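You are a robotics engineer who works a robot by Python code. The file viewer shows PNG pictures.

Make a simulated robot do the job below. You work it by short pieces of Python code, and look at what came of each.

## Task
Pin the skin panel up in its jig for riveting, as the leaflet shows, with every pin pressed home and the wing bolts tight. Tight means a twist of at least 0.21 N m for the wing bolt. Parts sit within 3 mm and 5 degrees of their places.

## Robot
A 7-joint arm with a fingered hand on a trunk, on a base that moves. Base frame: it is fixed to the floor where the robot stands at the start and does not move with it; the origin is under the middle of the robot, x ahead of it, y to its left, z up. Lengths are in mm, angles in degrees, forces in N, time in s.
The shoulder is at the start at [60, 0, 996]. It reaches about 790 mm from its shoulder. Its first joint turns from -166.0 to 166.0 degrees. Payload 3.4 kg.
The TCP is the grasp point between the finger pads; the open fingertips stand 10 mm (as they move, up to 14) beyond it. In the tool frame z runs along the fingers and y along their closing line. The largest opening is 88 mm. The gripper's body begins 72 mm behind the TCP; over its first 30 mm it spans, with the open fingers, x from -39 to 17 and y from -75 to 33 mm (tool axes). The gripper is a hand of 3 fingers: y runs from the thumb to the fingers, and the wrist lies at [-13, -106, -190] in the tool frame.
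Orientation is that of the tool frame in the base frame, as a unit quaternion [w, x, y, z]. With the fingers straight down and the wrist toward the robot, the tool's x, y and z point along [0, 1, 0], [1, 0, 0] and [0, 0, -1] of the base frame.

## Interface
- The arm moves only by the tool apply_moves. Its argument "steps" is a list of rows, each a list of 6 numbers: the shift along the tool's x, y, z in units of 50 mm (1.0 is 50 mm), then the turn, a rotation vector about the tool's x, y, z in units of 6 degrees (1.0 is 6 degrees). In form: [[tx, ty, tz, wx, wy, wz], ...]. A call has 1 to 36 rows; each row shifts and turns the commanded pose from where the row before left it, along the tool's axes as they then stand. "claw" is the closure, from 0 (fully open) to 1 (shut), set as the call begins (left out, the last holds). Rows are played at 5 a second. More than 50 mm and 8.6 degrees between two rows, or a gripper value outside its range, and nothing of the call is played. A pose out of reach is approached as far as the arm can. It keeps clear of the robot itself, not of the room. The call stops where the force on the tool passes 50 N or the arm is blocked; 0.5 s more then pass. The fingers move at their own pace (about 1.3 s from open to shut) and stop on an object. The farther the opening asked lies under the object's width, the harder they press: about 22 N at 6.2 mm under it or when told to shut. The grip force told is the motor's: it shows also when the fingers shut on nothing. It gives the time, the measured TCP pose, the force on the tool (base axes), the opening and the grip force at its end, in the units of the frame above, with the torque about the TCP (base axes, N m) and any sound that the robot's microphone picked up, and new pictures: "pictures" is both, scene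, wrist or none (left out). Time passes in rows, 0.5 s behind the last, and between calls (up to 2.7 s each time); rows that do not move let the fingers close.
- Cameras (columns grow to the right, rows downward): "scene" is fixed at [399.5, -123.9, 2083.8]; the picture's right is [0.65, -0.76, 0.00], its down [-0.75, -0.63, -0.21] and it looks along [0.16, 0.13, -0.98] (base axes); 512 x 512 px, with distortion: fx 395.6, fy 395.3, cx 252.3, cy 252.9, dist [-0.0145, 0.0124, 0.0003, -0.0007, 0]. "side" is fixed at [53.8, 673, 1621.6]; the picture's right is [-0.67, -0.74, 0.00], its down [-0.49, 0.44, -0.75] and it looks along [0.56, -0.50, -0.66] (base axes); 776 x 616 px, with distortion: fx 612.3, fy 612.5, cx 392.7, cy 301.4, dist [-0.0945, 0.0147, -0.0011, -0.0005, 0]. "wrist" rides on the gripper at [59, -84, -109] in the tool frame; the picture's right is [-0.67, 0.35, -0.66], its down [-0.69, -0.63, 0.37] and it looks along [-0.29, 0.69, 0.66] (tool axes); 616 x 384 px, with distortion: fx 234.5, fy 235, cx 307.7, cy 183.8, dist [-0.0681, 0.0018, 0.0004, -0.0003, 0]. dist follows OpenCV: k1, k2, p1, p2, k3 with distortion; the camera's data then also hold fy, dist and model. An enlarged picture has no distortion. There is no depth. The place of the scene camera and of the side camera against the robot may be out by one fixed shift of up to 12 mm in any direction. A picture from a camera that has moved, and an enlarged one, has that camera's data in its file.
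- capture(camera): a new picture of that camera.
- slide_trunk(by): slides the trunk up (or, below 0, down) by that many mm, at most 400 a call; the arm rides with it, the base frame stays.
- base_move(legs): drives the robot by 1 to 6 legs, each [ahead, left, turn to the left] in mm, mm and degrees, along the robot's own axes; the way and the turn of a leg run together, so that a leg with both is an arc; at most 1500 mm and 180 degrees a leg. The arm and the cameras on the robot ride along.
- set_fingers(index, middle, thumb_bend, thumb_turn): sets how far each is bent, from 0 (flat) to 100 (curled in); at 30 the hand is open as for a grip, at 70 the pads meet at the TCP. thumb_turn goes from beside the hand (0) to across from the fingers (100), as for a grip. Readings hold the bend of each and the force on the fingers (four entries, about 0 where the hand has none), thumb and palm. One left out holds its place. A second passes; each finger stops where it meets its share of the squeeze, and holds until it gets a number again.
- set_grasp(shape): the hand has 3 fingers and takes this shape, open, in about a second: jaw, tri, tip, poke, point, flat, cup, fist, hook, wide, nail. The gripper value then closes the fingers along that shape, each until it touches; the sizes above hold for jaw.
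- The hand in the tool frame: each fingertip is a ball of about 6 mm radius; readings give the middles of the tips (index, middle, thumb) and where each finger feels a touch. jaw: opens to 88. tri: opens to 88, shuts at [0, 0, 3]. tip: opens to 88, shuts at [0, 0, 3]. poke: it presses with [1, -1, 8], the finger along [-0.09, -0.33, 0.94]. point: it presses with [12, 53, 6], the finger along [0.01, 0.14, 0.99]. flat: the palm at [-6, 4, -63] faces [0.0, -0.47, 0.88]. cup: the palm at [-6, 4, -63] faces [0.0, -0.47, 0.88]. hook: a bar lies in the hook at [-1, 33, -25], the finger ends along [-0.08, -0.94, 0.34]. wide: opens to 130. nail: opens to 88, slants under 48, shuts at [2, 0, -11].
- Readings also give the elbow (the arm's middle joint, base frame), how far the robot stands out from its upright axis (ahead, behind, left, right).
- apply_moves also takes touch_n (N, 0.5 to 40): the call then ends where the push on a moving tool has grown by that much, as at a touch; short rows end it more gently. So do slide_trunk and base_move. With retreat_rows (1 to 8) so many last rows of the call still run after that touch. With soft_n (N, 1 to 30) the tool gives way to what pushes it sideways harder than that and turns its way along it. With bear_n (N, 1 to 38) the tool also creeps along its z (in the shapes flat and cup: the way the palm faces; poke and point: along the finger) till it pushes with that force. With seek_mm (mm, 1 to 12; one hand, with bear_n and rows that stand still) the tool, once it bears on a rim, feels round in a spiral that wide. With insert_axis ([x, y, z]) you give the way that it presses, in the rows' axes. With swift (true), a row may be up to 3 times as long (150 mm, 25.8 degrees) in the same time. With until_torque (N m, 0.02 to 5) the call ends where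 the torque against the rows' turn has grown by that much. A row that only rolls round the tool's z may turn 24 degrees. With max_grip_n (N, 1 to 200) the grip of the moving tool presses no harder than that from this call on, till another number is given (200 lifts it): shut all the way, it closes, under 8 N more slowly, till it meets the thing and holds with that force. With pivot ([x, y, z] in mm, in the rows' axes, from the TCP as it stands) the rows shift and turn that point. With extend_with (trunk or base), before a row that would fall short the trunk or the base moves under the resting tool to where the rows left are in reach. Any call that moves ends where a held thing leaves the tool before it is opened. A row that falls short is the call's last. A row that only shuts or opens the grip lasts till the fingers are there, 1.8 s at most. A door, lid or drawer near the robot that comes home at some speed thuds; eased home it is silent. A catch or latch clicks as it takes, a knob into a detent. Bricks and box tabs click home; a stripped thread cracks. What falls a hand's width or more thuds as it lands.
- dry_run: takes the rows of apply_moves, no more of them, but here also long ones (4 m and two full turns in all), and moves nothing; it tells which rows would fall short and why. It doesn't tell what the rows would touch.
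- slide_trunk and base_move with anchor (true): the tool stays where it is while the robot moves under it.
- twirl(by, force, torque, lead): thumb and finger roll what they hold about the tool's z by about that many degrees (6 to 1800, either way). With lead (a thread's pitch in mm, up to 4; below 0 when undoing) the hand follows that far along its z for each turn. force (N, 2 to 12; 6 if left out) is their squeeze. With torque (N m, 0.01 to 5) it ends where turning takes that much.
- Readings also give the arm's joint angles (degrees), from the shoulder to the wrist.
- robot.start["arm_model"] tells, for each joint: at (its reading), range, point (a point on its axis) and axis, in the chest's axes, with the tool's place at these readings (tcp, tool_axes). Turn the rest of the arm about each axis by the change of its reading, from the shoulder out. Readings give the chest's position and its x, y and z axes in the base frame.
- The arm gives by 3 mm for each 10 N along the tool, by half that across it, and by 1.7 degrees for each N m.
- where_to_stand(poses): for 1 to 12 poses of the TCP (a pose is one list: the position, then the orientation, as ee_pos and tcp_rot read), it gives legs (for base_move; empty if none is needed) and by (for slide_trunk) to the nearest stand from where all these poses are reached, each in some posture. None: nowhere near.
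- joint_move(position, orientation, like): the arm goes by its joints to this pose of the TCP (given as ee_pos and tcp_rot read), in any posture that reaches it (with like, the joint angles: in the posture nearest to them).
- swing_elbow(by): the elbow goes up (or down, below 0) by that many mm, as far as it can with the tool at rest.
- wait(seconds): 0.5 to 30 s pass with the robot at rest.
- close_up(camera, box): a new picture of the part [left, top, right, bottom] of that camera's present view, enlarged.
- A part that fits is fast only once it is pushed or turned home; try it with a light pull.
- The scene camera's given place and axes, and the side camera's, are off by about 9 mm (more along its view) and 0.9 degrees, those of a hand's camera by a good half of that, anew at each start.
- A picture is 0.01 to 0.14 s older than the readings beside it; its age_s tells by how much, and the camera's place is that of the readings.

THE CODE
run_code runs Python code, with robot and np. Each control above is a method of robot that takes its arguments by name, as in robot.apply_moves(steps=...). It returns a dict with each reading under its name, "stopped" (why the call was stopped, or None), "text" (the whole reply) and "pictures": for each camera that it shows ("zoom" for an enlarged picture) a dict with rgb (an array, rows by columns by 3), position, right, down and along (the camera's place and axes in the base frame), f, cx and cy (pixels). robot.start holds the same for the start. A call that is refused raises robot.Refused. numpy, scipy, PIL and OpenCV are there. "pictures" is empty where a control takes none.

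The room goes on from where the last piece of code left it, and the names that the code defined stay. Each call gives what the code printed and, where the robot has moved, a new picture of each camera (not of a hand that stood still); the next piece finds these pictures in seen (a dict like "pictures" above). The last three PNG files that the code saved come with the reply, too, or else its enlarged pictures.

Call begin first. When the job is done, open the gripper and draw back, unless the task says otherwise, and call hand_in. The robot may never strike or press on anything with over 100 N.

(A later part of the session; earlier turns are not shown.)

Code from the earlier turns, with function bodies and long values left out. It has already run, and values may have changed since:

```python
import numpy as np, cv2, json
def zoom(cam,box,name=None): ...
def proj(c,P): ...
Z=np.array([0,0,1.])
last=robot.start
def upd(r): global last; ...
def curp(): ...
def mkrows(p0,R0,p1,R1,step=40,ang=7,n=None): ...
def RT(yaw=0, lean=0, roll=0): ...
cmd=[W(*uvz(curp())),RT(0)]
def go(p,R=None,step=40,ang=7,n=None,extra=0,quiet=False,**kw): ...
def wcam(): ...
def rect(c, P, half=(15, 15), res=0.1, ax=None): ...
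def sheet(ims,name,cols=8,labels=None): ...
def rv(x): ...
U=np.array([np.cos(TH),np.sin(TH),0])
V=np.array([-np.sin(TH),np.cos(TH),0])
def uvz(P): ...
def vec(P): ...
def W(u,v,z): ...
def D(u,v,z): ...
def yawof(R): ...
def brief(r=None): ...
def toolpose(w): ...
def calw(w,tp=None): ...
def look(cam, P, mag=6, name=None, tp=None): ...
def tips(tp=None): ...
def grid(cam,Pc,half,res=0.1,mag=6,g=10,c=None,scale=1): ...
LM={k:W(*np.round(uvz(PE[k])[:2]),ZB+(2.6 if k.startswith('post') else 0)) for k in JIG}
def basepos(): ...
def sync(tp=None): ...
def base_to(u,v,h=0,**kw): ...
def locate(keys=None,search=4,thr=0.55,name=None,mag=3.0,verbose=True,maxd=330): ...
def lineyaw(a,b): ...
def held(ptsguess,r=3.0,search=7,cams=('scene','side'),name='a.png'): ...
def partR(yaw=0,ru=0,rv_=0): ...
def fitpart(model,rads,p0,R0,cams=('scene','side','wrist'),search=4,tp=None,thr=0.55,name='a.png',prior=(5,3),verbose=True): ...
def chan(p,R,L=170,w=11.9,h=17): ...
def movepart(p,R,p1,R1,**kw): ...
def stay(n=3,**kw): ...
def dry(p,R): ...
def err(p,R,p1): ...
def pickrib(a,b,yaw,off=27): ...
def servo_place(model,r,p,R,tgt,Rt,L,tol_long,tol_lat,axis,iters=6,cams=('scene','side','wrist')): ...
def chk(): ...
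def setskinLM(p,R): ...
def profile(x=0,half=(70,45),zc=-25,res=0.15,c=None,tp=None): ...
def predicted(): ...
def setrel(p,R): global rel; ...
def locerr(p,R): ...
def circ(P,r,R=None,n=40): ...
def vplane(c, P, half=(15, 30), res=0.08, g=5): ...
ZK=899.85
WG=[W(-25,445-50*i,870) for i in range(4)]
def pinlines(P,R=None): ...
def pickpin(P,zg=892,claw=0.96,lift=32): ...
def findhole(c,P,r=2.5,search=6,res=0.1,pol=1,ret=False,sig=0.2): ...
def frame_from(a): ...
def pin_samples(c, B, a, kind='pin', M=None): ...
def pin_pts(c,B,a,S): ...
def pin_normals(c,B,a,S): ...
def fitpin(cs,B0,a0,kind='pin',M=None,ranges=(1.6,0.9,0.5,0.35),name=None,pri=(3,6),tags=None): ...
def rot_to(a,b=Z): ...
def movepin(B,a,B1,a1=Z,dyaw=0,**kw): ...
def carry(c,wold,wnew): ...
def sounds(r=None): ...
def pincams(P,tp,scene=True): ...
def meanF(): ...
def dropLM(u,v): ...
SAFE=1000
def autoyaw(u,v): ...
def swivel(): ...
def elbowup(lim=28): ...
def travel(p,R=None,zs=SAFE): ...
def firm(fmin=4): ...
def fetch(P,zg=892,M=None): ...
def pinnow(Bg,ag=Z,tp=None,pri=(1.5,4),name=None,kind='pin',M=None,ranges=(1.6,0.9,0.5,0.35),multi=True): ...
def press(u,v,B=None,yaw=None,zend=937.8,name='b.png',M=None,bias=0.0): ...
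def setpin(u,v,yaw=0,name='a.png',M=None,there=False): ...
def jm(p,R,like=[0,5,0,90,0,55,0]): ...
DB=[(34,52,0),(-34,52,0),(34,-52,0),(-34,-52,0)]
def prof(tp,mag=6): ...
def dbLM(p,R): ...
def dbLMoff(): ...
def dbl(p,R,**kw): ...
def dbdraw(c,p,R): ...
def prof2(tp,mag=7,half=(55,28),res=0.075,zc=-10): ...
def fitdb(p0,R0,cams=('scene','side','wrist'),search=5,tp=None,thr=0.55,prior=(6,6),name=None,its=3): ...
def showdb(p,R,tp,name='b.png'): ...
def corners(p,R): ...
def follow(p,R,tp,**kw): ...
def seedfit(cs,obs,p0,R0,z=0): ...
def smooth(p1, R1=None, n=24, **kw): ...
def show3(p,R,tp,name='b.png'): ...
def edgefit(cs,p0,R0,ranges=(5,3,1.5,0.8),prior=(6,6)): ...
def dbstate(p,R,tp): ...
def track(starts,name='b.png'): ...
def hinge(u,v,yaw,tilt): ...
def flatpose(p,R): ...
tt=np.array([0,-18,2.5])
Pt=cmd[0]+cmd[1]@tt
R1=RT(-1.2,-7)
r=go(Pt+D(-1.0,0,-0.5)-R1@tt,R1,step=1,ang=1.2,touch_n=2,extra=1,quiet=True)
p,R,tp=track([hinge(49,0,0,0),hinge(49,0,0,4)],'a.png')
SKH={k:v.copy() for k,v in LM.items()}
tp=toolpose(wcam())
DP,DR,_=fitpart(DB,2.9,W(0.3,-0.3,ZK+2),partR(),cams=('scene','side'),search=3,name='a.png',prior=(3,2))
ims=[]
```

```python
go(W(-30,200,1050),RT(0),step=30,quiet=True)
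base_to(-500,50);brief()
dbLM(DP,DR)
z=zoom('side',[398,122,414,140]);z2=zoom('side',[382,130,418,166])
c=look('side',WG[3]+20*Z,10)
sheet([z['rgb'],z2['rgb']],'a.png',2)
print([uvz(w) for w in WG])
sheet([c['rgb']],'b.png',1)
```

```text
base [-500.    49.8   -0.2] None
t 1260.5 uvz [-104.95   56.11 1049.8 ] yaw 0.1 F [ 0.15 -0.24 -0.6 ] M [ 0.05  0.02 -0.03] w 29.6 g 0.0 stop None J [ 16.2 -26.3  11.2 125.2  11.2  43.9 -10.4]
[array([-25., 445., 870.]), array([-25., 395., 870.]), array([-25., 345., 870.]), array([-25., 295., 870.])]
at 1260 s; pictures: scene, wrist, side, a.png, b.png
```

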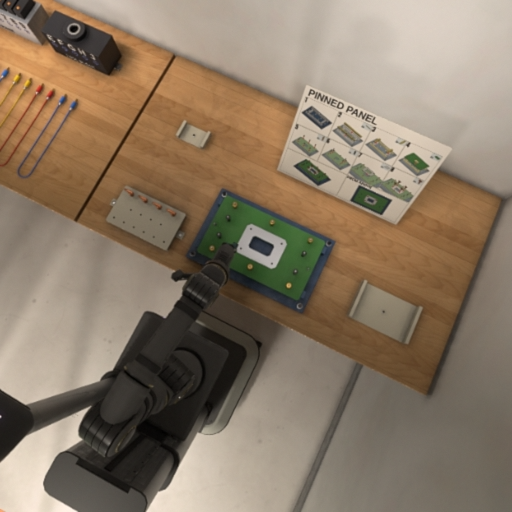

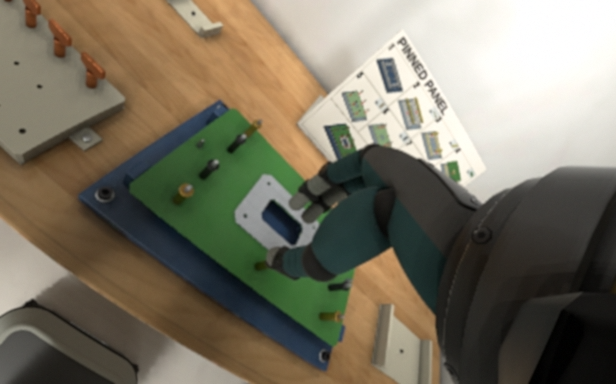

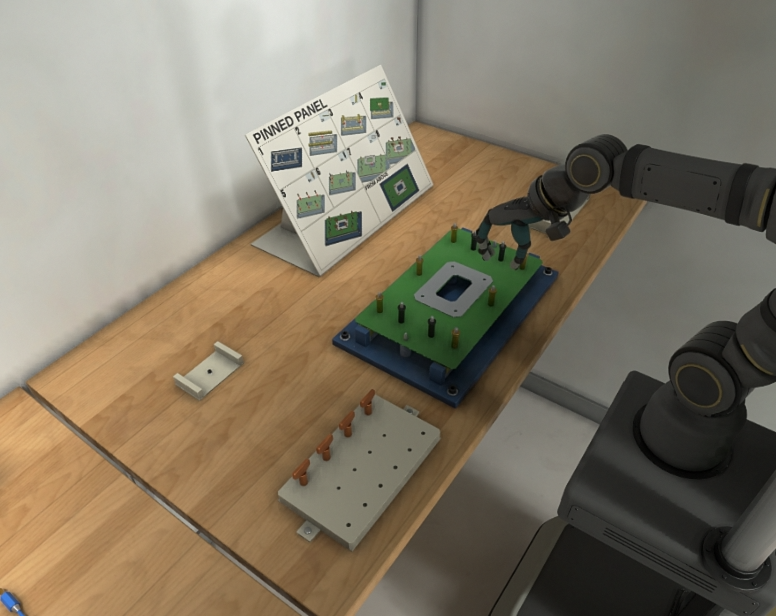

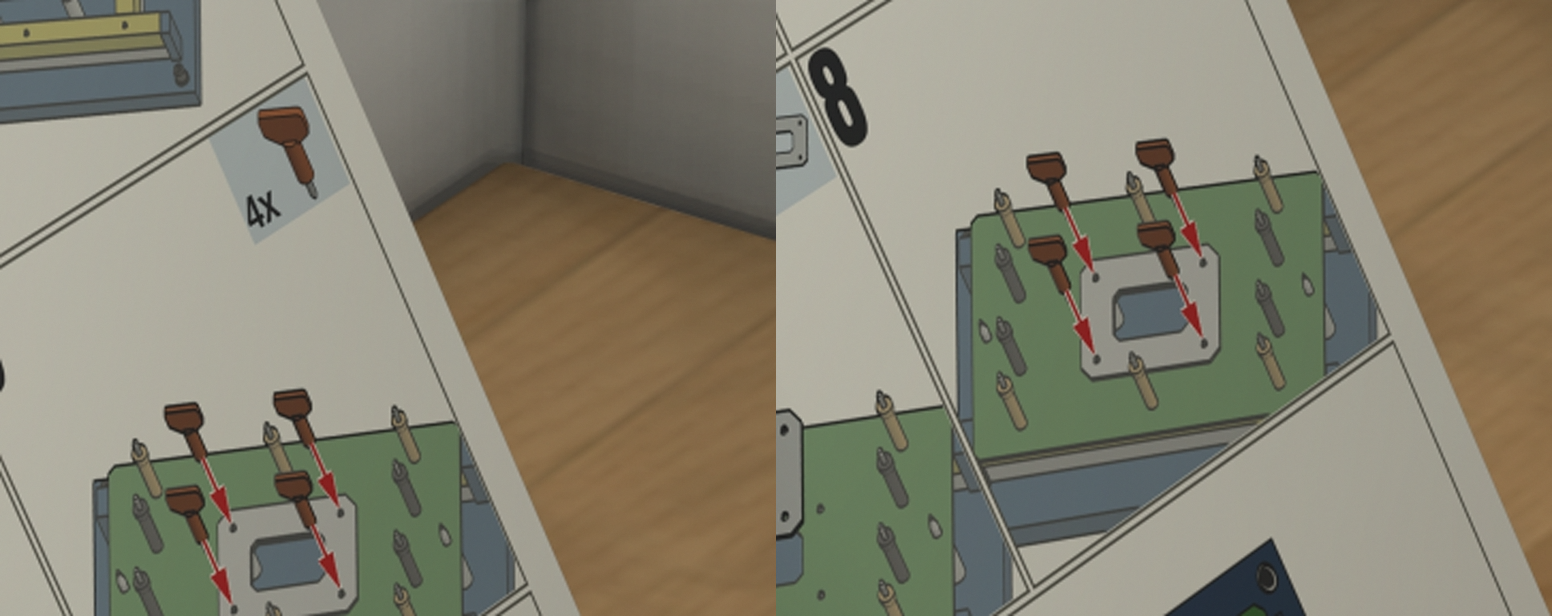

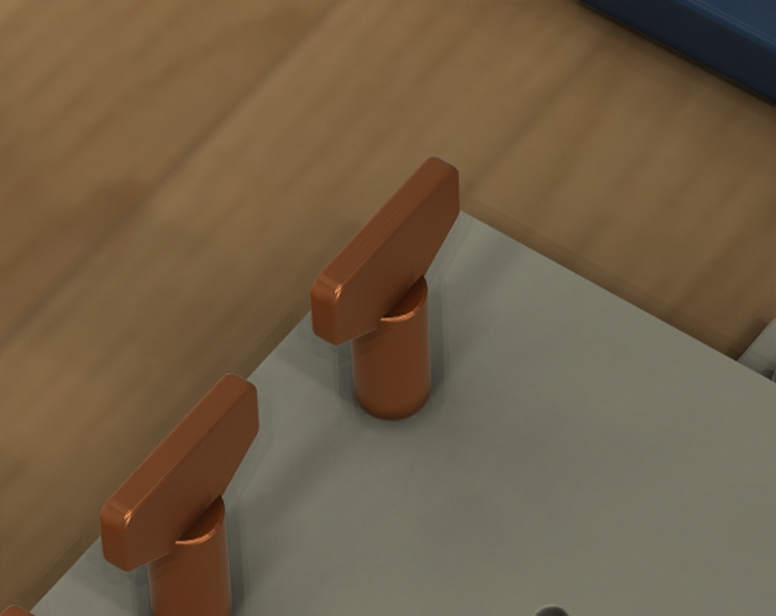

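```python
def face(c,P,ax,half=(26,30),res=0.08):
    im,ok,back=rect(c,P,half,res,ax=(ax,-Z));im=np.ascontiguousarray(im);H,Wd=im.shape[:2];ov=im.copy()
    for x in np.arange(-50,51,5):
        X=int(round(Wd//2+x/res));cv2.line(ov,(X,0),(X,H),(0,0,255),1);cv2.putText(im,'%g'%x,(X+2,10),0,0.35,(255,255,0),1)
    for z_ in np.arange(850,1100,5):
        Y=int(round(H//2-(z_-P[2])/res));cv2.line(ov,(0,Y),(Wd,Y),(0,0,255),1);cv2.putText(im,'%g'%z_,(0,Y-2),0,0.35,(255,255,0),1)
    return cv2.addWeighted(im,0.7,ov,0.3,0)
c2=look('scene',WG[3]+20*Z,12)
sheet([face(c,W(-28,295,892),-V),grid('scene',W(-25,295,910),(26,20),res=0.08,g=5,c=c2)],'b.png',2)
go(W(0,0,1020),RT(0),step=30,quiet=True);print(swivel());elbowup(20)
for (u,v) in [(34,-52),(-34,52)]:
    for yw in (-110,-90,90,110):
        rows=mkrows(cmd[0],cmd[1],W(u,v,1000),RT(0));rows+=mkrows(W(u,v,1000),RT(0),W(u,v,935),RT(0));rows+=mkrows(W(u,v,935),RT(0),W(u,v,935),RT(yw))
        print((u,v),yw,robot.dry_run(steps=rows)['text'][:150].split('\n')[0])
```

```text
-0.19811343512490184
(34, -52) -110 every row is in reach
(34, -52) -90 every row is in reach
(34, -52) 90 every row is in reach
(34, -52) 110 every row is in reach
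(-34, 52) -110 every row is in reach
(-34, 52) -90 every row is in reach
(-34, 52) 90 every row is in reach
(-34, 52) 110 every row is in reach
at 1263 s; pictures: scene, wrist, side, b.png
```

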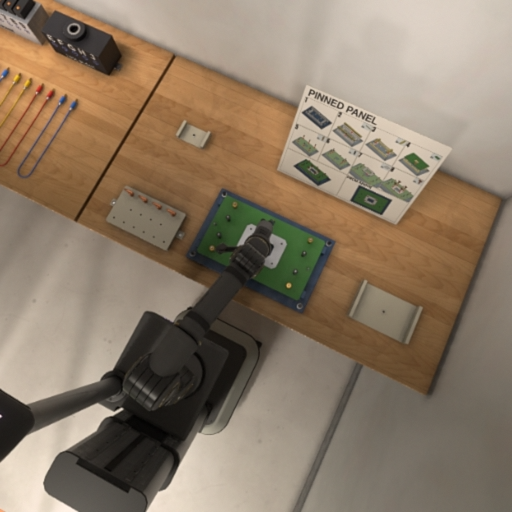

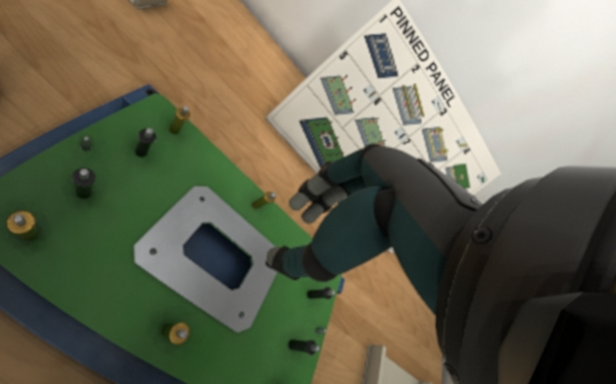

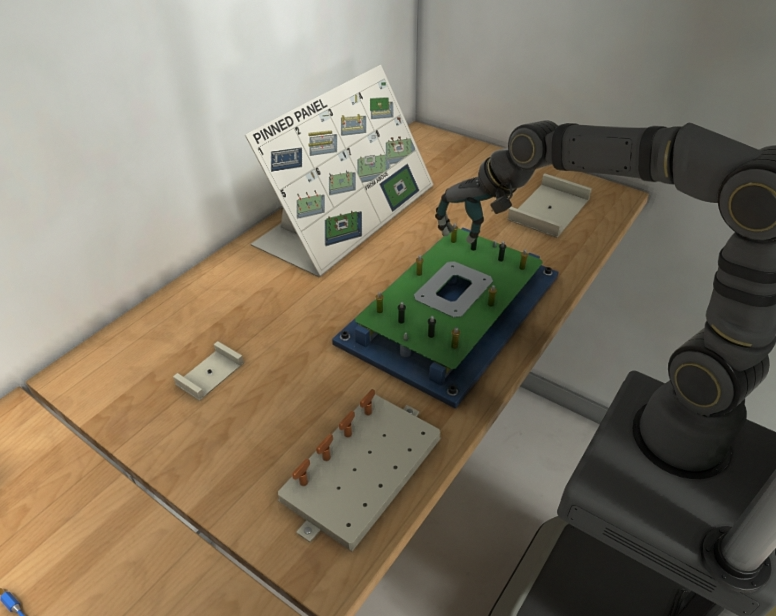

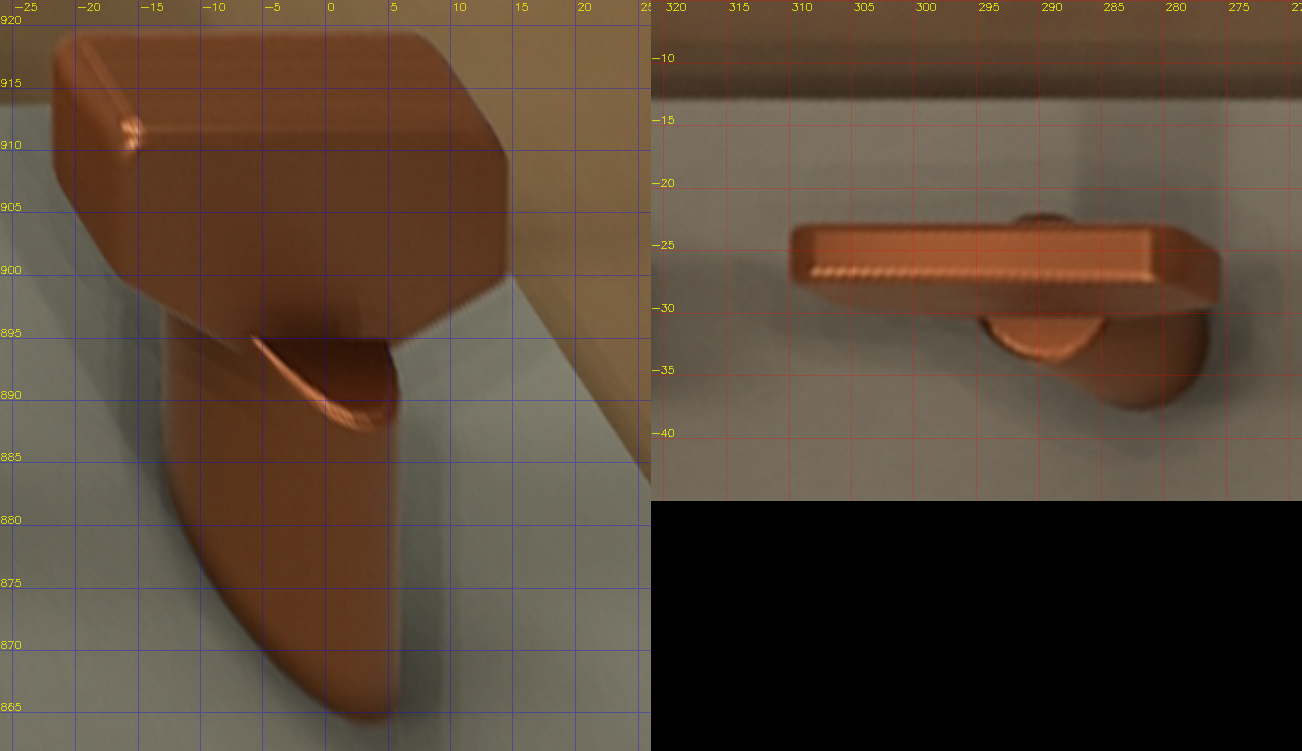

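```python
WB={'Ls':15.0,'rs':2.35,'cone':3.0,'rt':0.9}
AX=np.array([-3,-0.3,0.])   # bolt axis in the tool frame
def fetchw(P,zg=906.3):
    if last['shape']!='jaw': upd(robot.set_grasp(shape='jaw'))
    g=uvz(P);R=RT(0)
    stay(1,claw=1-20/88,max_grip_n=200,quiet=True)
    T=lambda z: W(g[0],g[1],z)-R@AX
    travel(T(SAFE),R)
    go(T(930),R,step=15,extra=2,quiet=True)
    tp=toolpose(wcam())
    Bm,am,inl,outs=fitpin([look('side',P+12*Z,12),look('wrist',P+15*Z,4.5,tp=tp)],P,Z,kind='wing',M=WB,pri=(1.0,0.2),tags=('body',))
    sheet(outs,'c.png',2);print('   rack fit',vec(Bm-P),inl,'TCP',uvz(tp[0]))
    sync(tp)
    go(T(922),R,step=3,extra=1,quiet=True)
    r=go(T(zg),R,step=3,touch_n=2.5,extra=1,quiet=True)
    if r['stopped']: raise Exception('touch on the way down')
    stay(2,claw=1-10/88,quiet=True)
    stay(6,claw=1.0);print('   ',last['fingertips'],last['finger forces'],last.get('touch'))
    r=go(cmd[0]+D(0,0,26),step=3,touch_n=8,quiet=True)
    if r['stopped']: raise Exception('stuck')
    print('   lifted',last['fingertips'],last['finger forces'],last['grip_width'])
fetchw(WG[3])
tp=toolpose(wcam());Pb=tp[0]+tp[1]@(AX+[0,0,36])
sheet([look('side',Pb+5*Z,9)['rgb'],look('wrist',Pb,3.5,tp=tp)['rgb']],'a.png',2)
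```

```text
rack fit [ 0.09 -0.31  0.09] [28, 21] TCP [-24.86 298.64 930.68]
t 1274.0 uvz [-23.76 296.92 906.5 ] yaw 0.0 F [-0.19 -0.37  0.3 ] M [ 0.03 -0.01  0.  ] w 0.9 g 22.0 stop None J [-15.7  19.7  24.6 106.2 -54.5  36.4  76.5]
    [[4.8, 5.8, 2.9], [-9.4, 4.6, 3.0], [1.0, -5.6, 1.8]] [13.0, 7.2, 0.0, 0.0, 19.9, 0.1] [[4.9, 4.0, 2.9], [-8.7, 2.1, 2.6], [-0.2, -2.1, 2.5]]
   lifted [[4.8, 5.8, 2.9], [-9.4, 4.6, 3.0], [1.0, -5.6, 1.8]] [12.8, 7.1, 0.0, 0.0, 19.8, 0.0] 0.8
at 1276 s; pictures: scene, wrist, side, c.png, a.png
```

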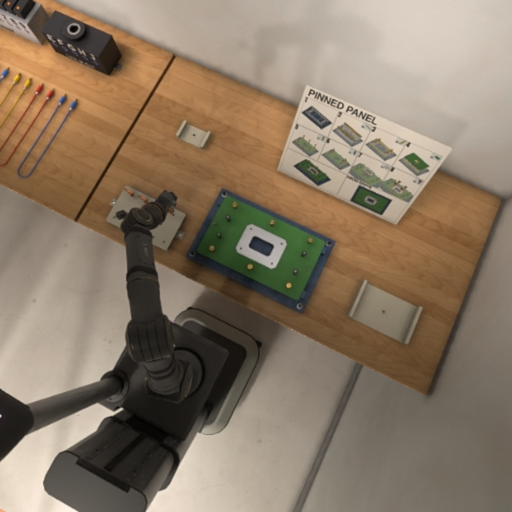

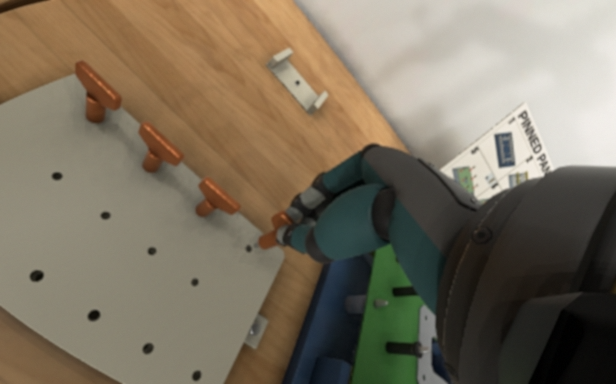

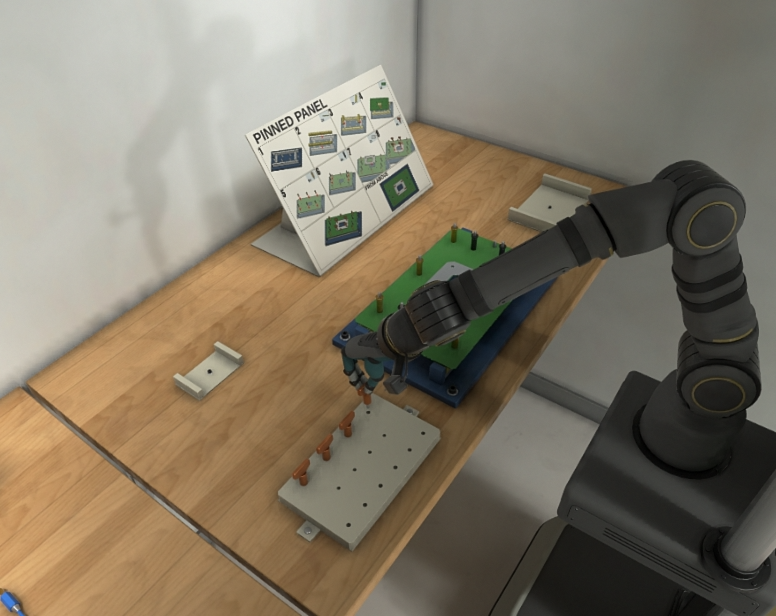

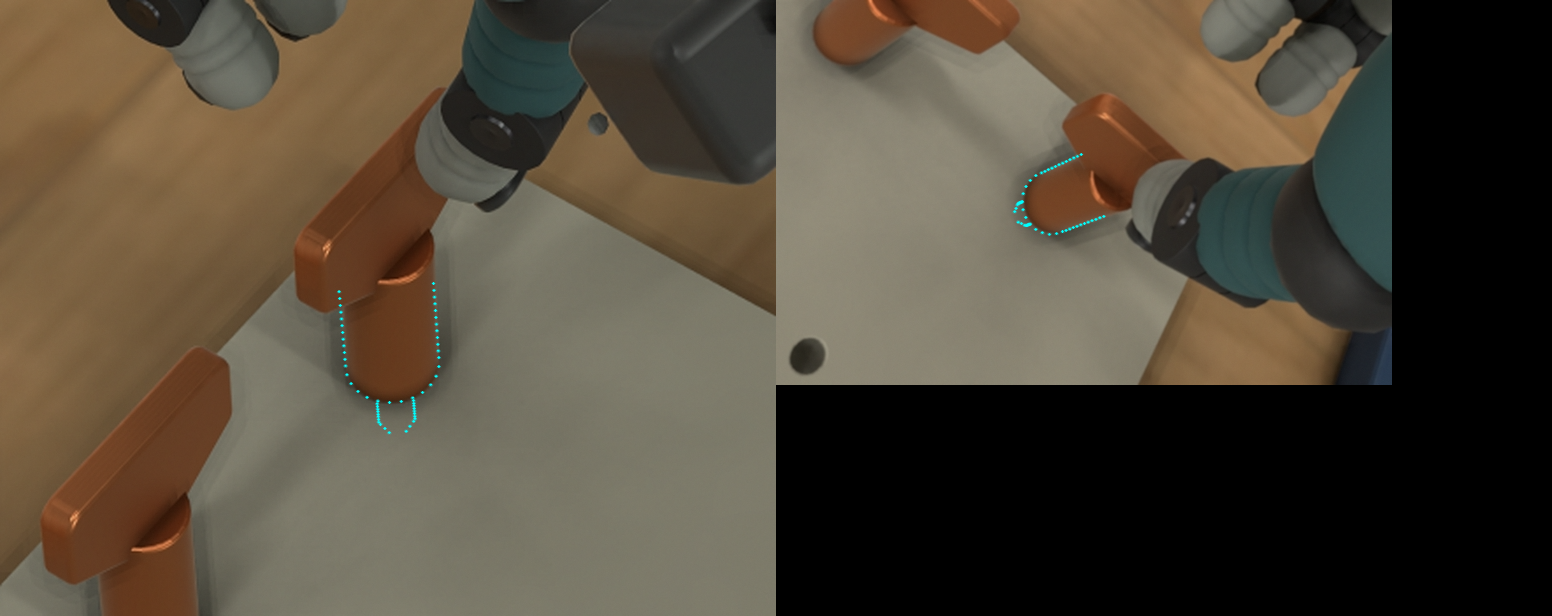

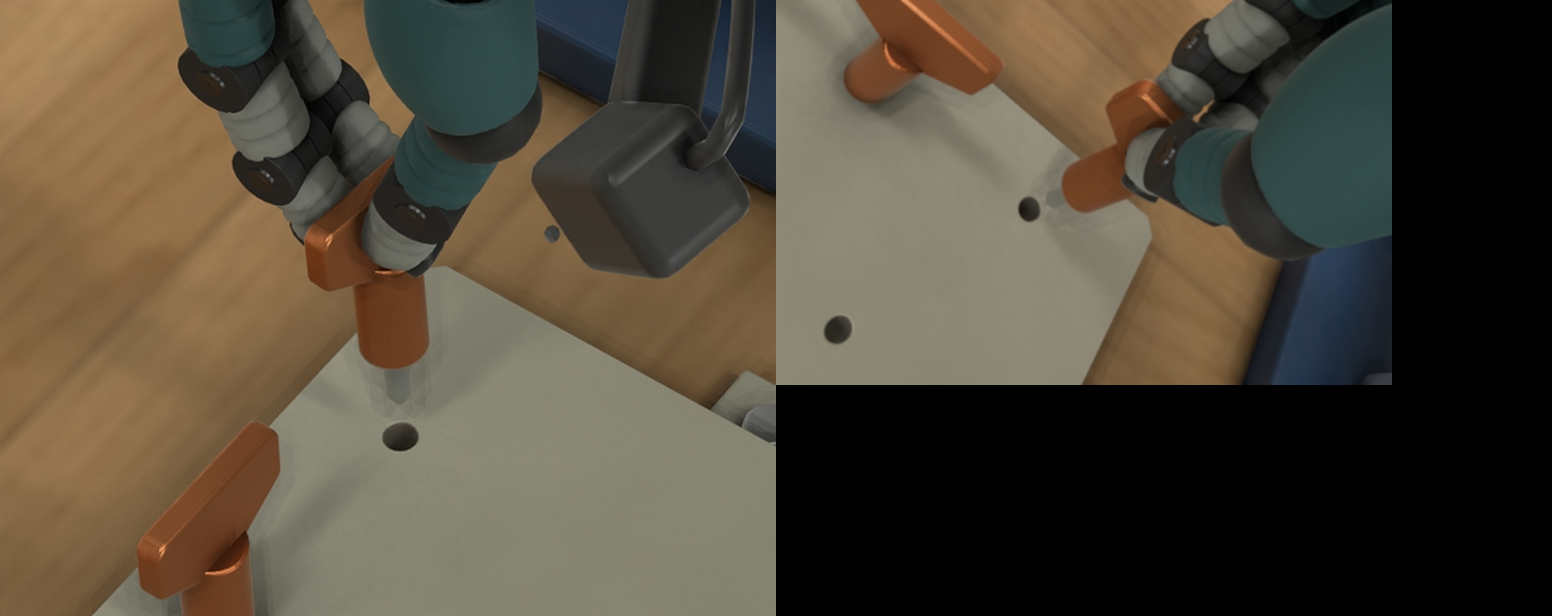

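```python
ZD=ZK+2
u,v=34,-52;Y0=85
Hh=W(u,v,ZD);R=RT(Y0)
WB={'Ls':15.0,'rs':2.05,'cone':3.0,'rt':0.8}
T0=Hh+Z*(15+9+36)-R@AX
travel(T0,RT(0),zs=1010)
go(np.array([T0[0],T0[1],1010]),R,ang=6,quiet=True)
go(T0,R,step=12,extra=3);print(swivel(),last['finger forces'])
tp=locate();sync(tp)
B,a,tp=pinnow(tp[0]+tp[1]@(AX+[0,0,36.3]),Z,tp=tp,name='a.png',kind='wing',M=WB,ranges=(2.5,1.6,0.9,0.5,0.35))
cs=pincams(B-8*Z,tp,False);outs=[]
for c in cs:
    q=proj(c,np.array([B-8*a]))[0];x,y=int(q[0]),int(q[1]);h=70
    im=c['rgb'][y-h:y+h,x-h:x+h].astype(float)
    lo,hi=np.percentile(im,1),np.percentile(im,99);im=np.clip((im-lo)/(hi-lo)*255,0,255).astype(np.uint8)
    im=cv2.resize(im,None,fx=5,fy=5,interpolation=cv2.INTER_CUBIC)
    for L in (0,5,10,15,17,20):
        pp=(proj(c,np.array([B-L*a]))[0]-[x-h,y-h]+0.5)*5
        cv2.circle(im,(int(pp[0]),int(pp[1])),3,(255,0,0),-1);cv2.putText(im,str(L),(int(pp[0])+6,int(pp[1])),0,0.5,(255,255,0),1)
    print(c['f']/((B-c['position'])@c['along'])*5,'px/mm');outs.append(im)
sheet(outs,'b.png',2)
```

```text
t 1286.4 uvz [ 31.11 -52.57 961.3 ] yaw 84.9 F [-0.19 -0.37 -0.6 ] M [-0.01  0.01  0.  ] w 0.8 g 22.0 stop None J [  35.9   46.5   24.9   54.9   18.    89.9 -103.3]
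-17.907413982541843 [12.3, 7.9, 0.1, 0.0, 20.4, 0.0]
locate n 3 uvz [ 31.2  -52.35 960.97] yaw 84.82 corr [-0.18 -0.16 -0.1 ] [-0.24 -0.19 -0.5 ] maxres 0.3
   pin B [ 31.62 -55.28 926.1 ] a [0.04 0.07 1.  ] [29, 38] tip [ 30.96 -56.27 911.14] TCP [ 31.2  -52.35 960.97]
32.20303403732456 px/mm
34.87266720886751 px/mm
at 1286 s; pictures: scene, wrist, side, a.png, b.png
```

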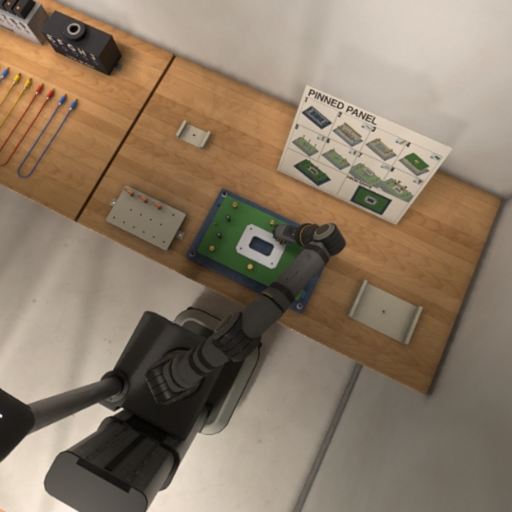

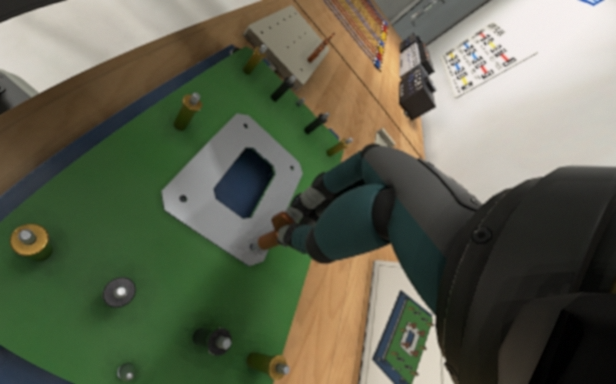

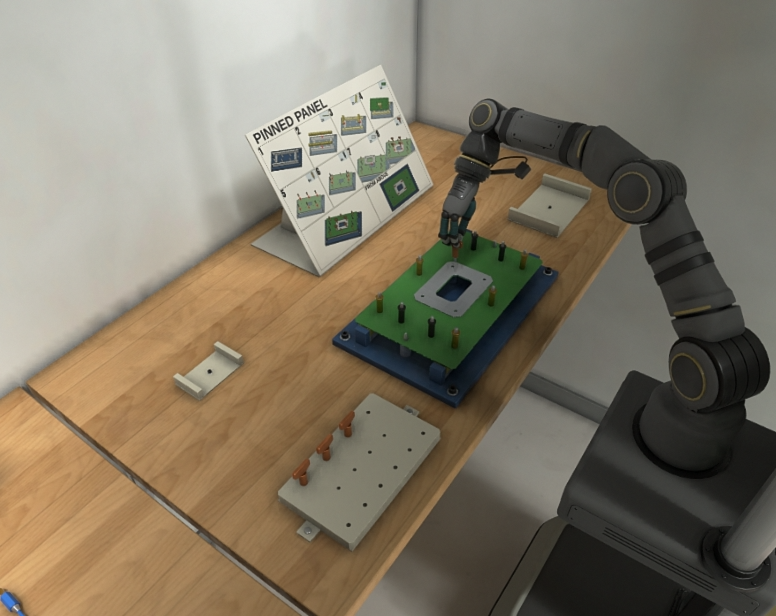

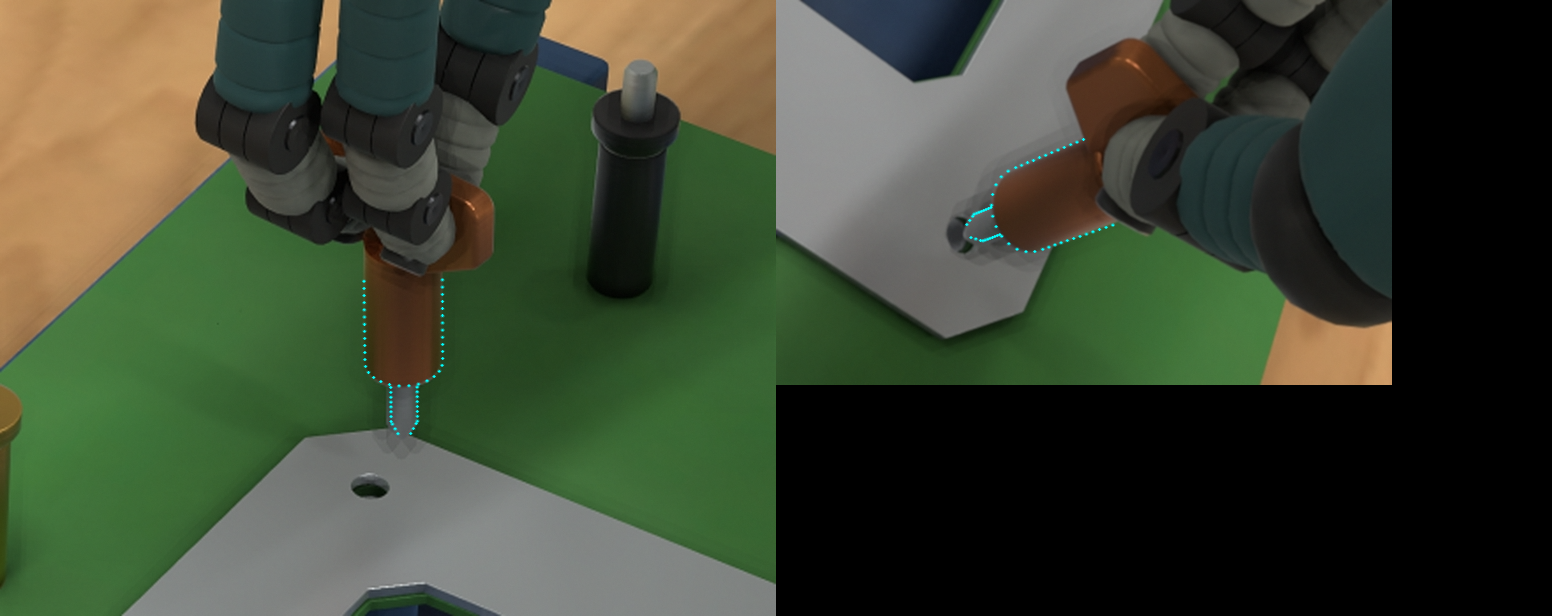

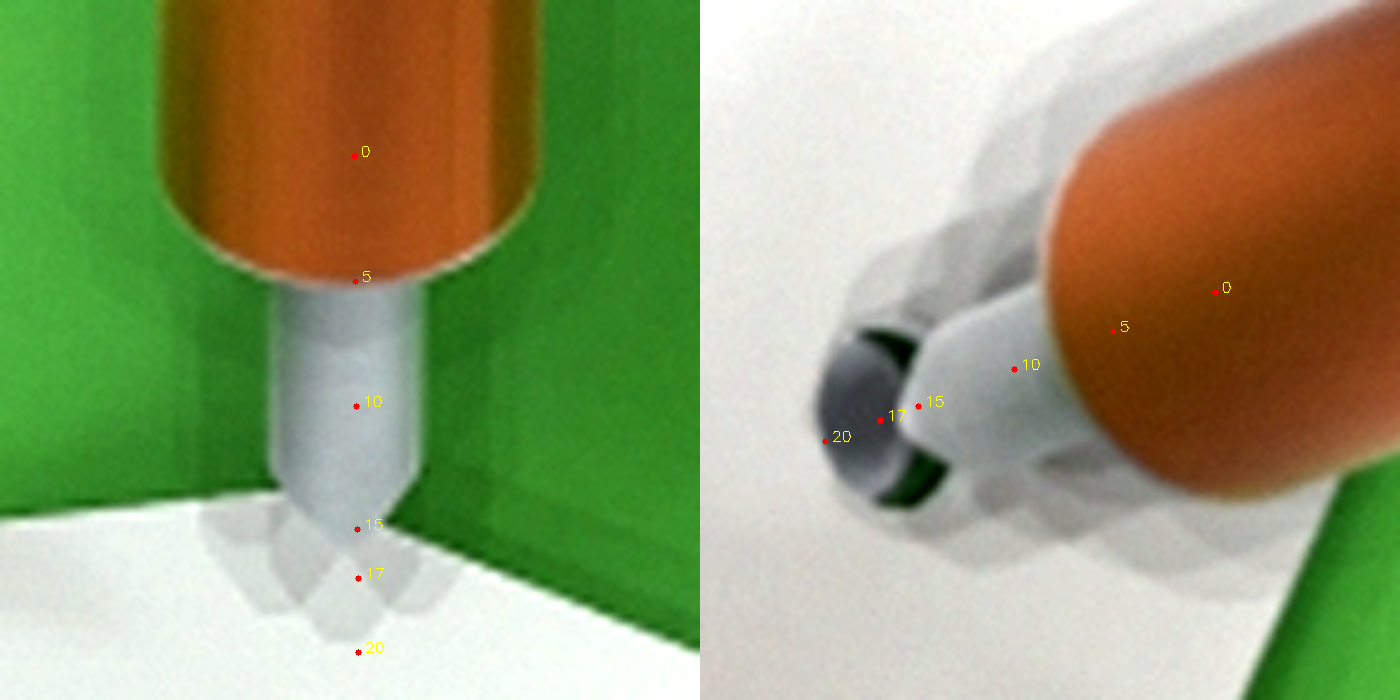

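```python
import inspect
WB={'Ls':15,'rs':2.35,'cone':3,'rt':0.9} if 'WB' not in globals() else {**WB,**{'Ls':15,'rs':2.35,'cone':3,'rt':0.9}}
print(list(LM));print(last['text'])
B,a,tp=pinnow(W(31.6,-55.3,926.1),(0.04*U+0.07*V+Z)/np.linalg.norm([0.04,0.07,1]),name='a.png',kind='wing',M=WB)
print(uvz(cmd[0]),yawof(cmd[1]))
```

```text
['db0', 'db1', 'db2', 'db3']
clock: 1286.4
ee_pos: [651.3, -13.5, 961.3]
tcp_rot: [-0.002, -0.071, 0.997, -0.002]
ft_force: [-0.1, -0.4, -0.6]
mean force: [0.33, 0.07, -0.28]
moment: [-0.01, 0.01, 0.0]
grip_width: 0.8
grasp_force: 22.0
shape: jaw
bend: [70.0, 70.0, 70.0, 100.0]
finger forces: [12.3, 7.9, 0.1, 0.0, 20.4, 0.0]
fingertips: [[4.8, 5.8, 2.9], [-9.0, 5.9, 3.0], [0.6, -6.1, 2.3]]
touch: [[4.4, 2.9, 3.3], [-8.2, 1.7, 3.0], [0.7, -1.5, 2.1]]
joint angles: [35.9, 46.5, 24.9, 54.9, 18.0, 89.9, -103.3]
elbow: [366.8, -89.4, 1162.1]
joints allow a turn about the tool's z of: [220.0, -20.0]
trunk travel left (down, up): [-481.0, 109.0]
robot x, y, heading: [110.9, -35.0, 13.0]
stands out: [584.0, 260.0, 278.0, 274.0]
chest position: [110.5, -36.0, 1007.6]
chest axes: [[0.9745, 0.2245, 0.0], [-0.2245, 0.9745, -0.0001], [0.0, 0.0001, 1.0]]
   pin B [ 31.73 -55.43 925.77] a [0.03 0.07 1.  ] [50, 37] tip [ 31.34 -56.41 910.81] TCP [ 31.2  -52.35 960.97]
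[ 31.2  -52.35 960.97] 84.81686175566426
at 1286 s; pictures: a.png
```

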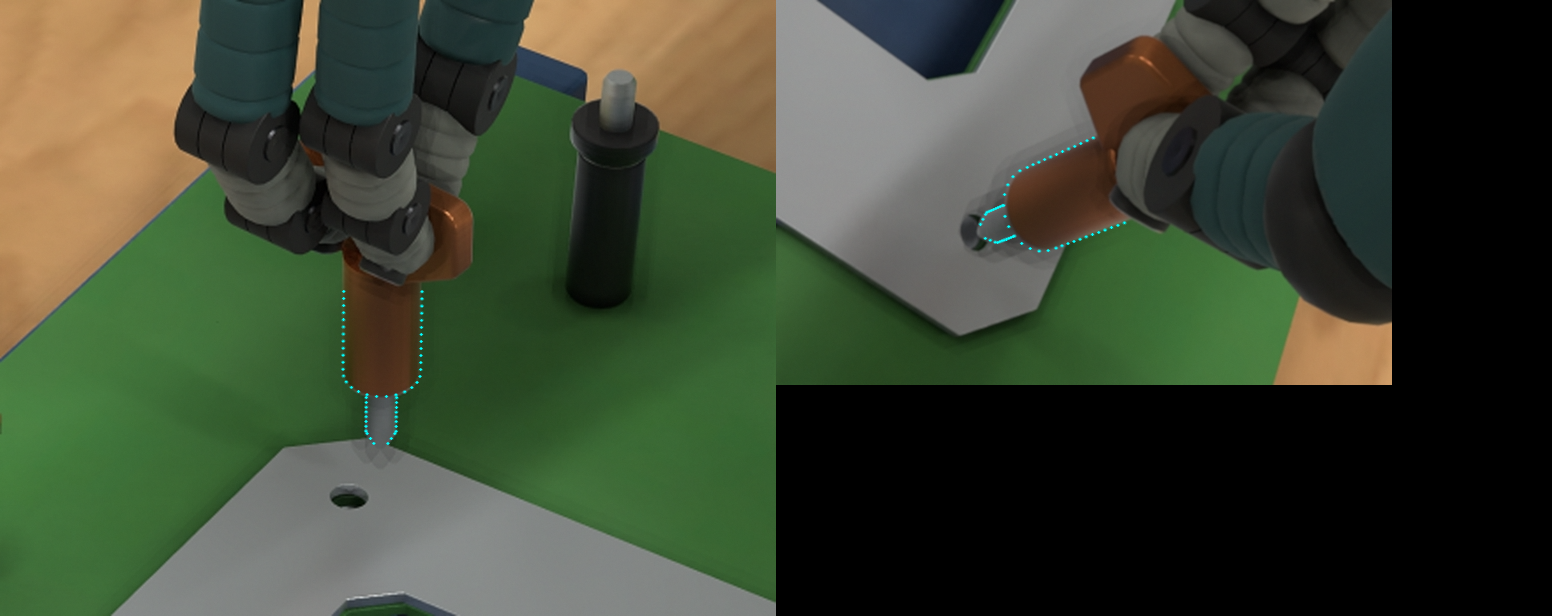

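```python
H=W(33.95,-52.3,0)
def at(z): return np.array([H[0],H[1],z])
movepin(B,a,at(922),step=3,ang=1.5,extra=3)
B,a,tp=pinnow(at(922),Z,name='a.png',kind='wing',M=WB)
```

```text
t 1287.7 uvz [ 33.04 -51.79 959.5 ] yaw 84.9 F [-0.68  0.16  0.3 ] M [-0.01  0.02 -0.01] w 0.4 g 22.2 stop None J [  38.2   47.5   26.3   55.8   20.9   89.1 -105.7]
   pin B [ 35.23 -51.74 923.19] a [-0. -0.  1.] [36, 44] tip [ 35.27 -51.73 908.19] TCP [ 33.21 -51.27 958.51]
at 1288 s; pictures: scene, wrist, side, a.png
```

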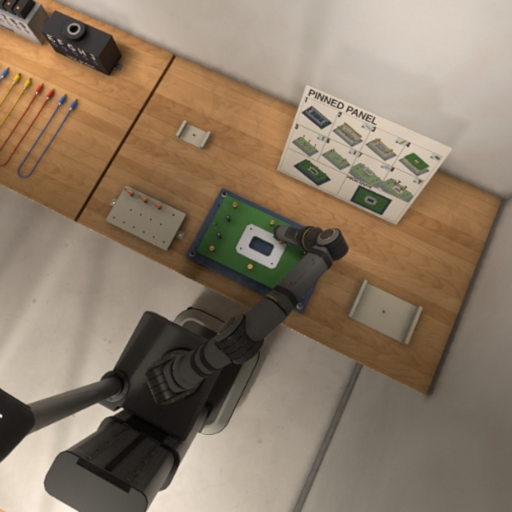

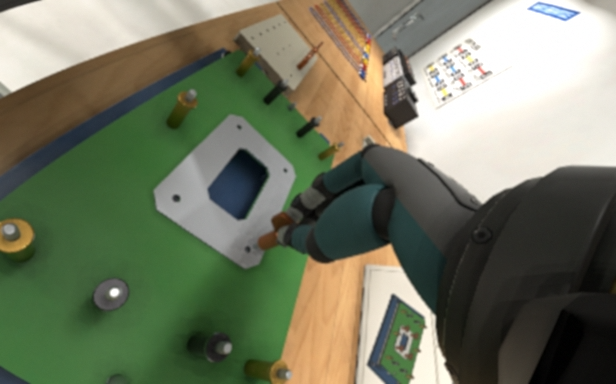

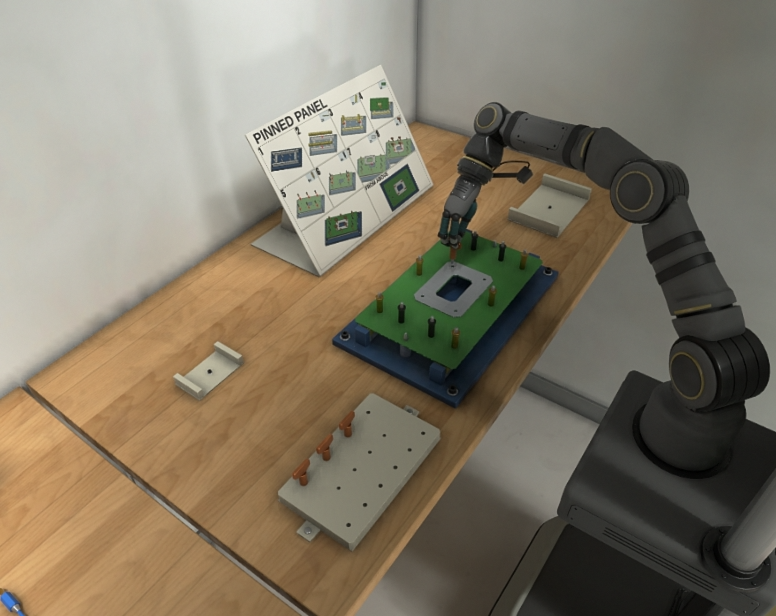

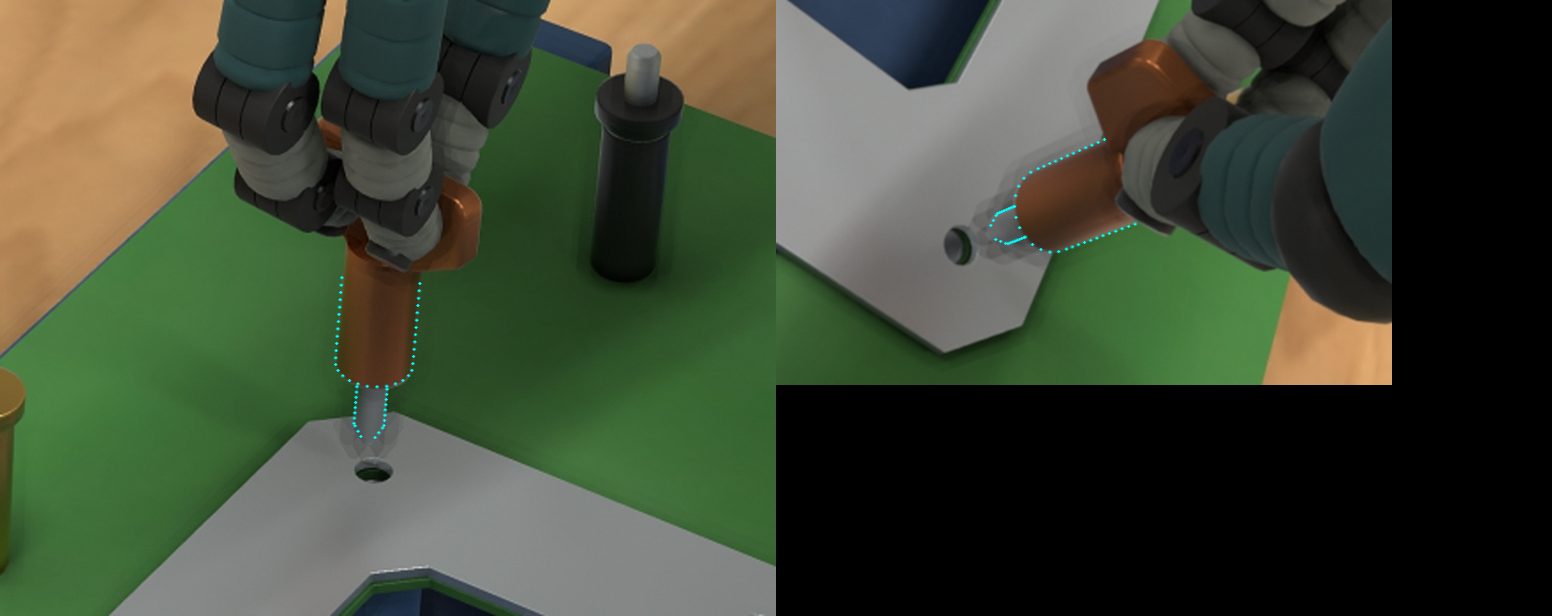

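```python
movepin(B,a,at(918.5),step=1.5,ang=1.5,extra=3,touch_n=2.5)
B,a,tp=pinnow(at(918.5),Z,name='a.png',kind='wing',M=WB)
```

```text
t 1289.3 uvz [ 32.64 -51.29 953.3 ] yaw 85.0 F [-0.57  0.65 -0.1 ] M [-0.01  0.01 -0.02] w 0.3 g 22.2 stop None J [  38.1   47.4   26.2   56.7   20.6   88.6 -105.8]
   pin B [ 33.36 -51.31 917.57] a [0.01 0.   1.  ] [43, 43] tip [ 33.28 -51.36 902.57] TCP [ 31.65 -50.65 953.16]
at 1289 s; pictures: scene, wrist, side, a.png
```

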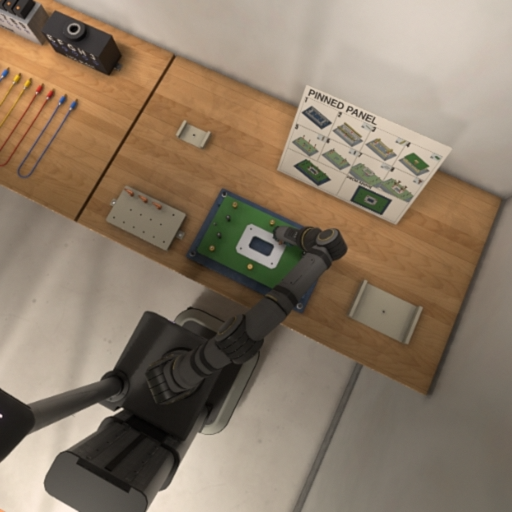

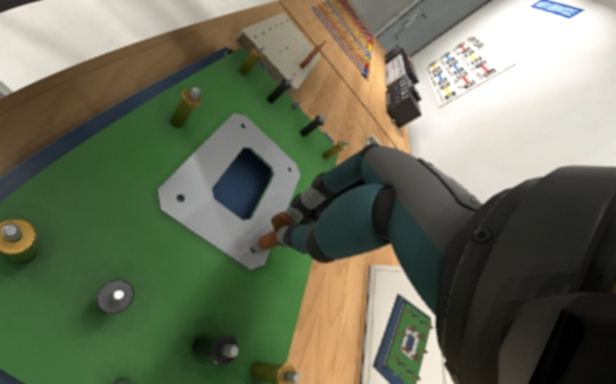

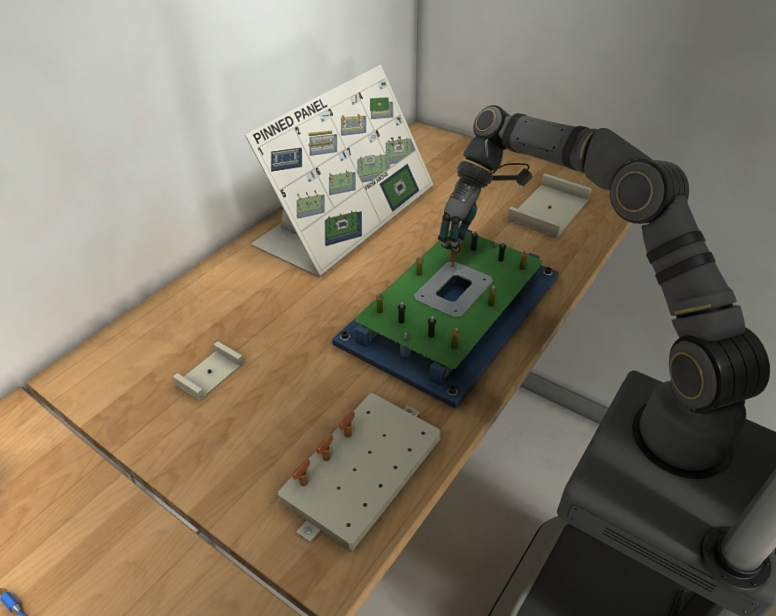

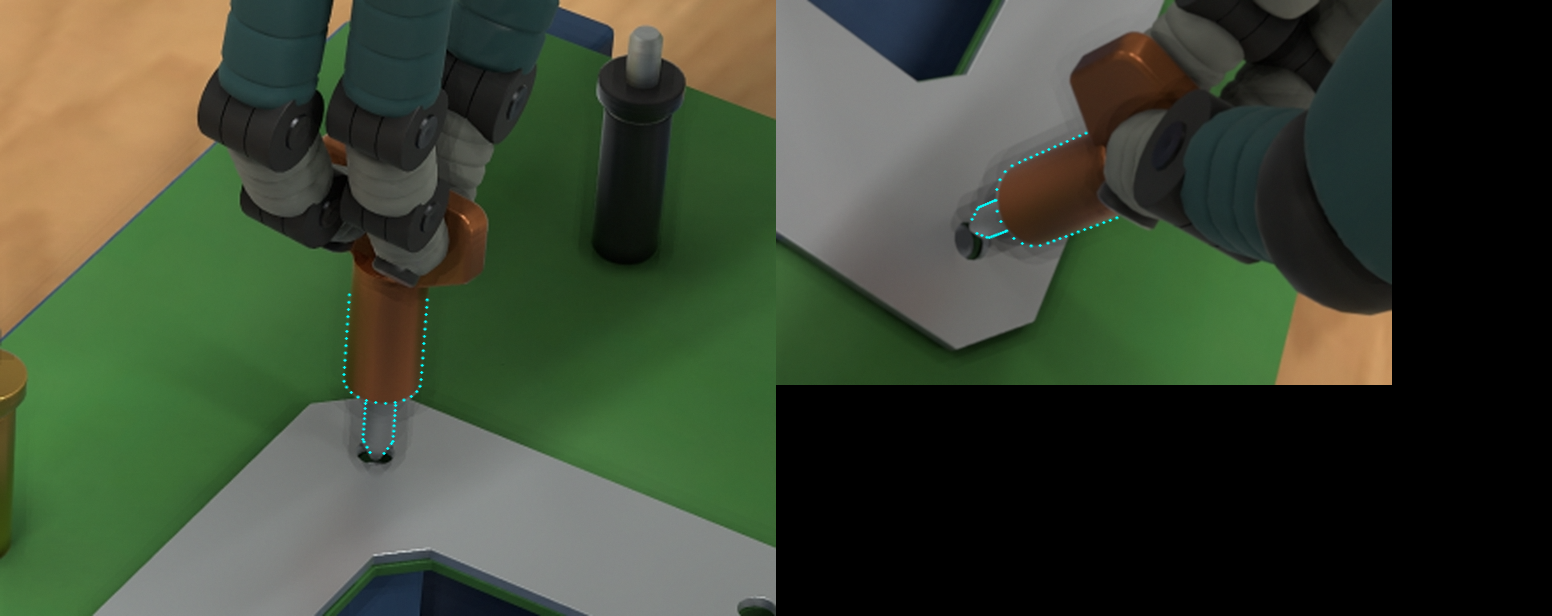

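```python
go(cmd[0]+D(0.5,-0.8,0),n=2,extra=1)
r=go(cmd[0]+D(0,0,-6),step=1.0,touch_n=3,extra=2)
print(meanF(),sounds())
B,a,tp=pinnow(at(uvz(curp())[2]-35.5),Z,name='a.png',kind='wing',M=WB)
```

```text
t 1290.0 uvz [ 31.38 -50.99 953.3 ] yaw 85.0 F [-0.15  0.65 -1.7 ] M [-0.03  0.01 -0.04] w 0.3 g 21.8 stop None J [  38.1   47.7   26.1   56.2   20.6   88.9 -105.7]
t 1292.0 uvz [ 33.03 -52.71 948.2 ] yaw 85.0 F [-0.29 -0.34 -0.1 ] M [-0.   -0.01  0.04] w 0.0 g 22.1 stop None J [  38.1   48.    26.1   56.8   20.5   88.2 -106.2]
[ 0.2   0.09 -0.13] []
   pin B [ 34.41 -52.57 912.17] a [ 0.   -0.01  1.  ] [40, 32] tip [ 34.38 -52.48 897.17] TCP [ 32.47 -51.86 947.85]
at 1292 s; pictures: scene, wrist, side, a.png
```

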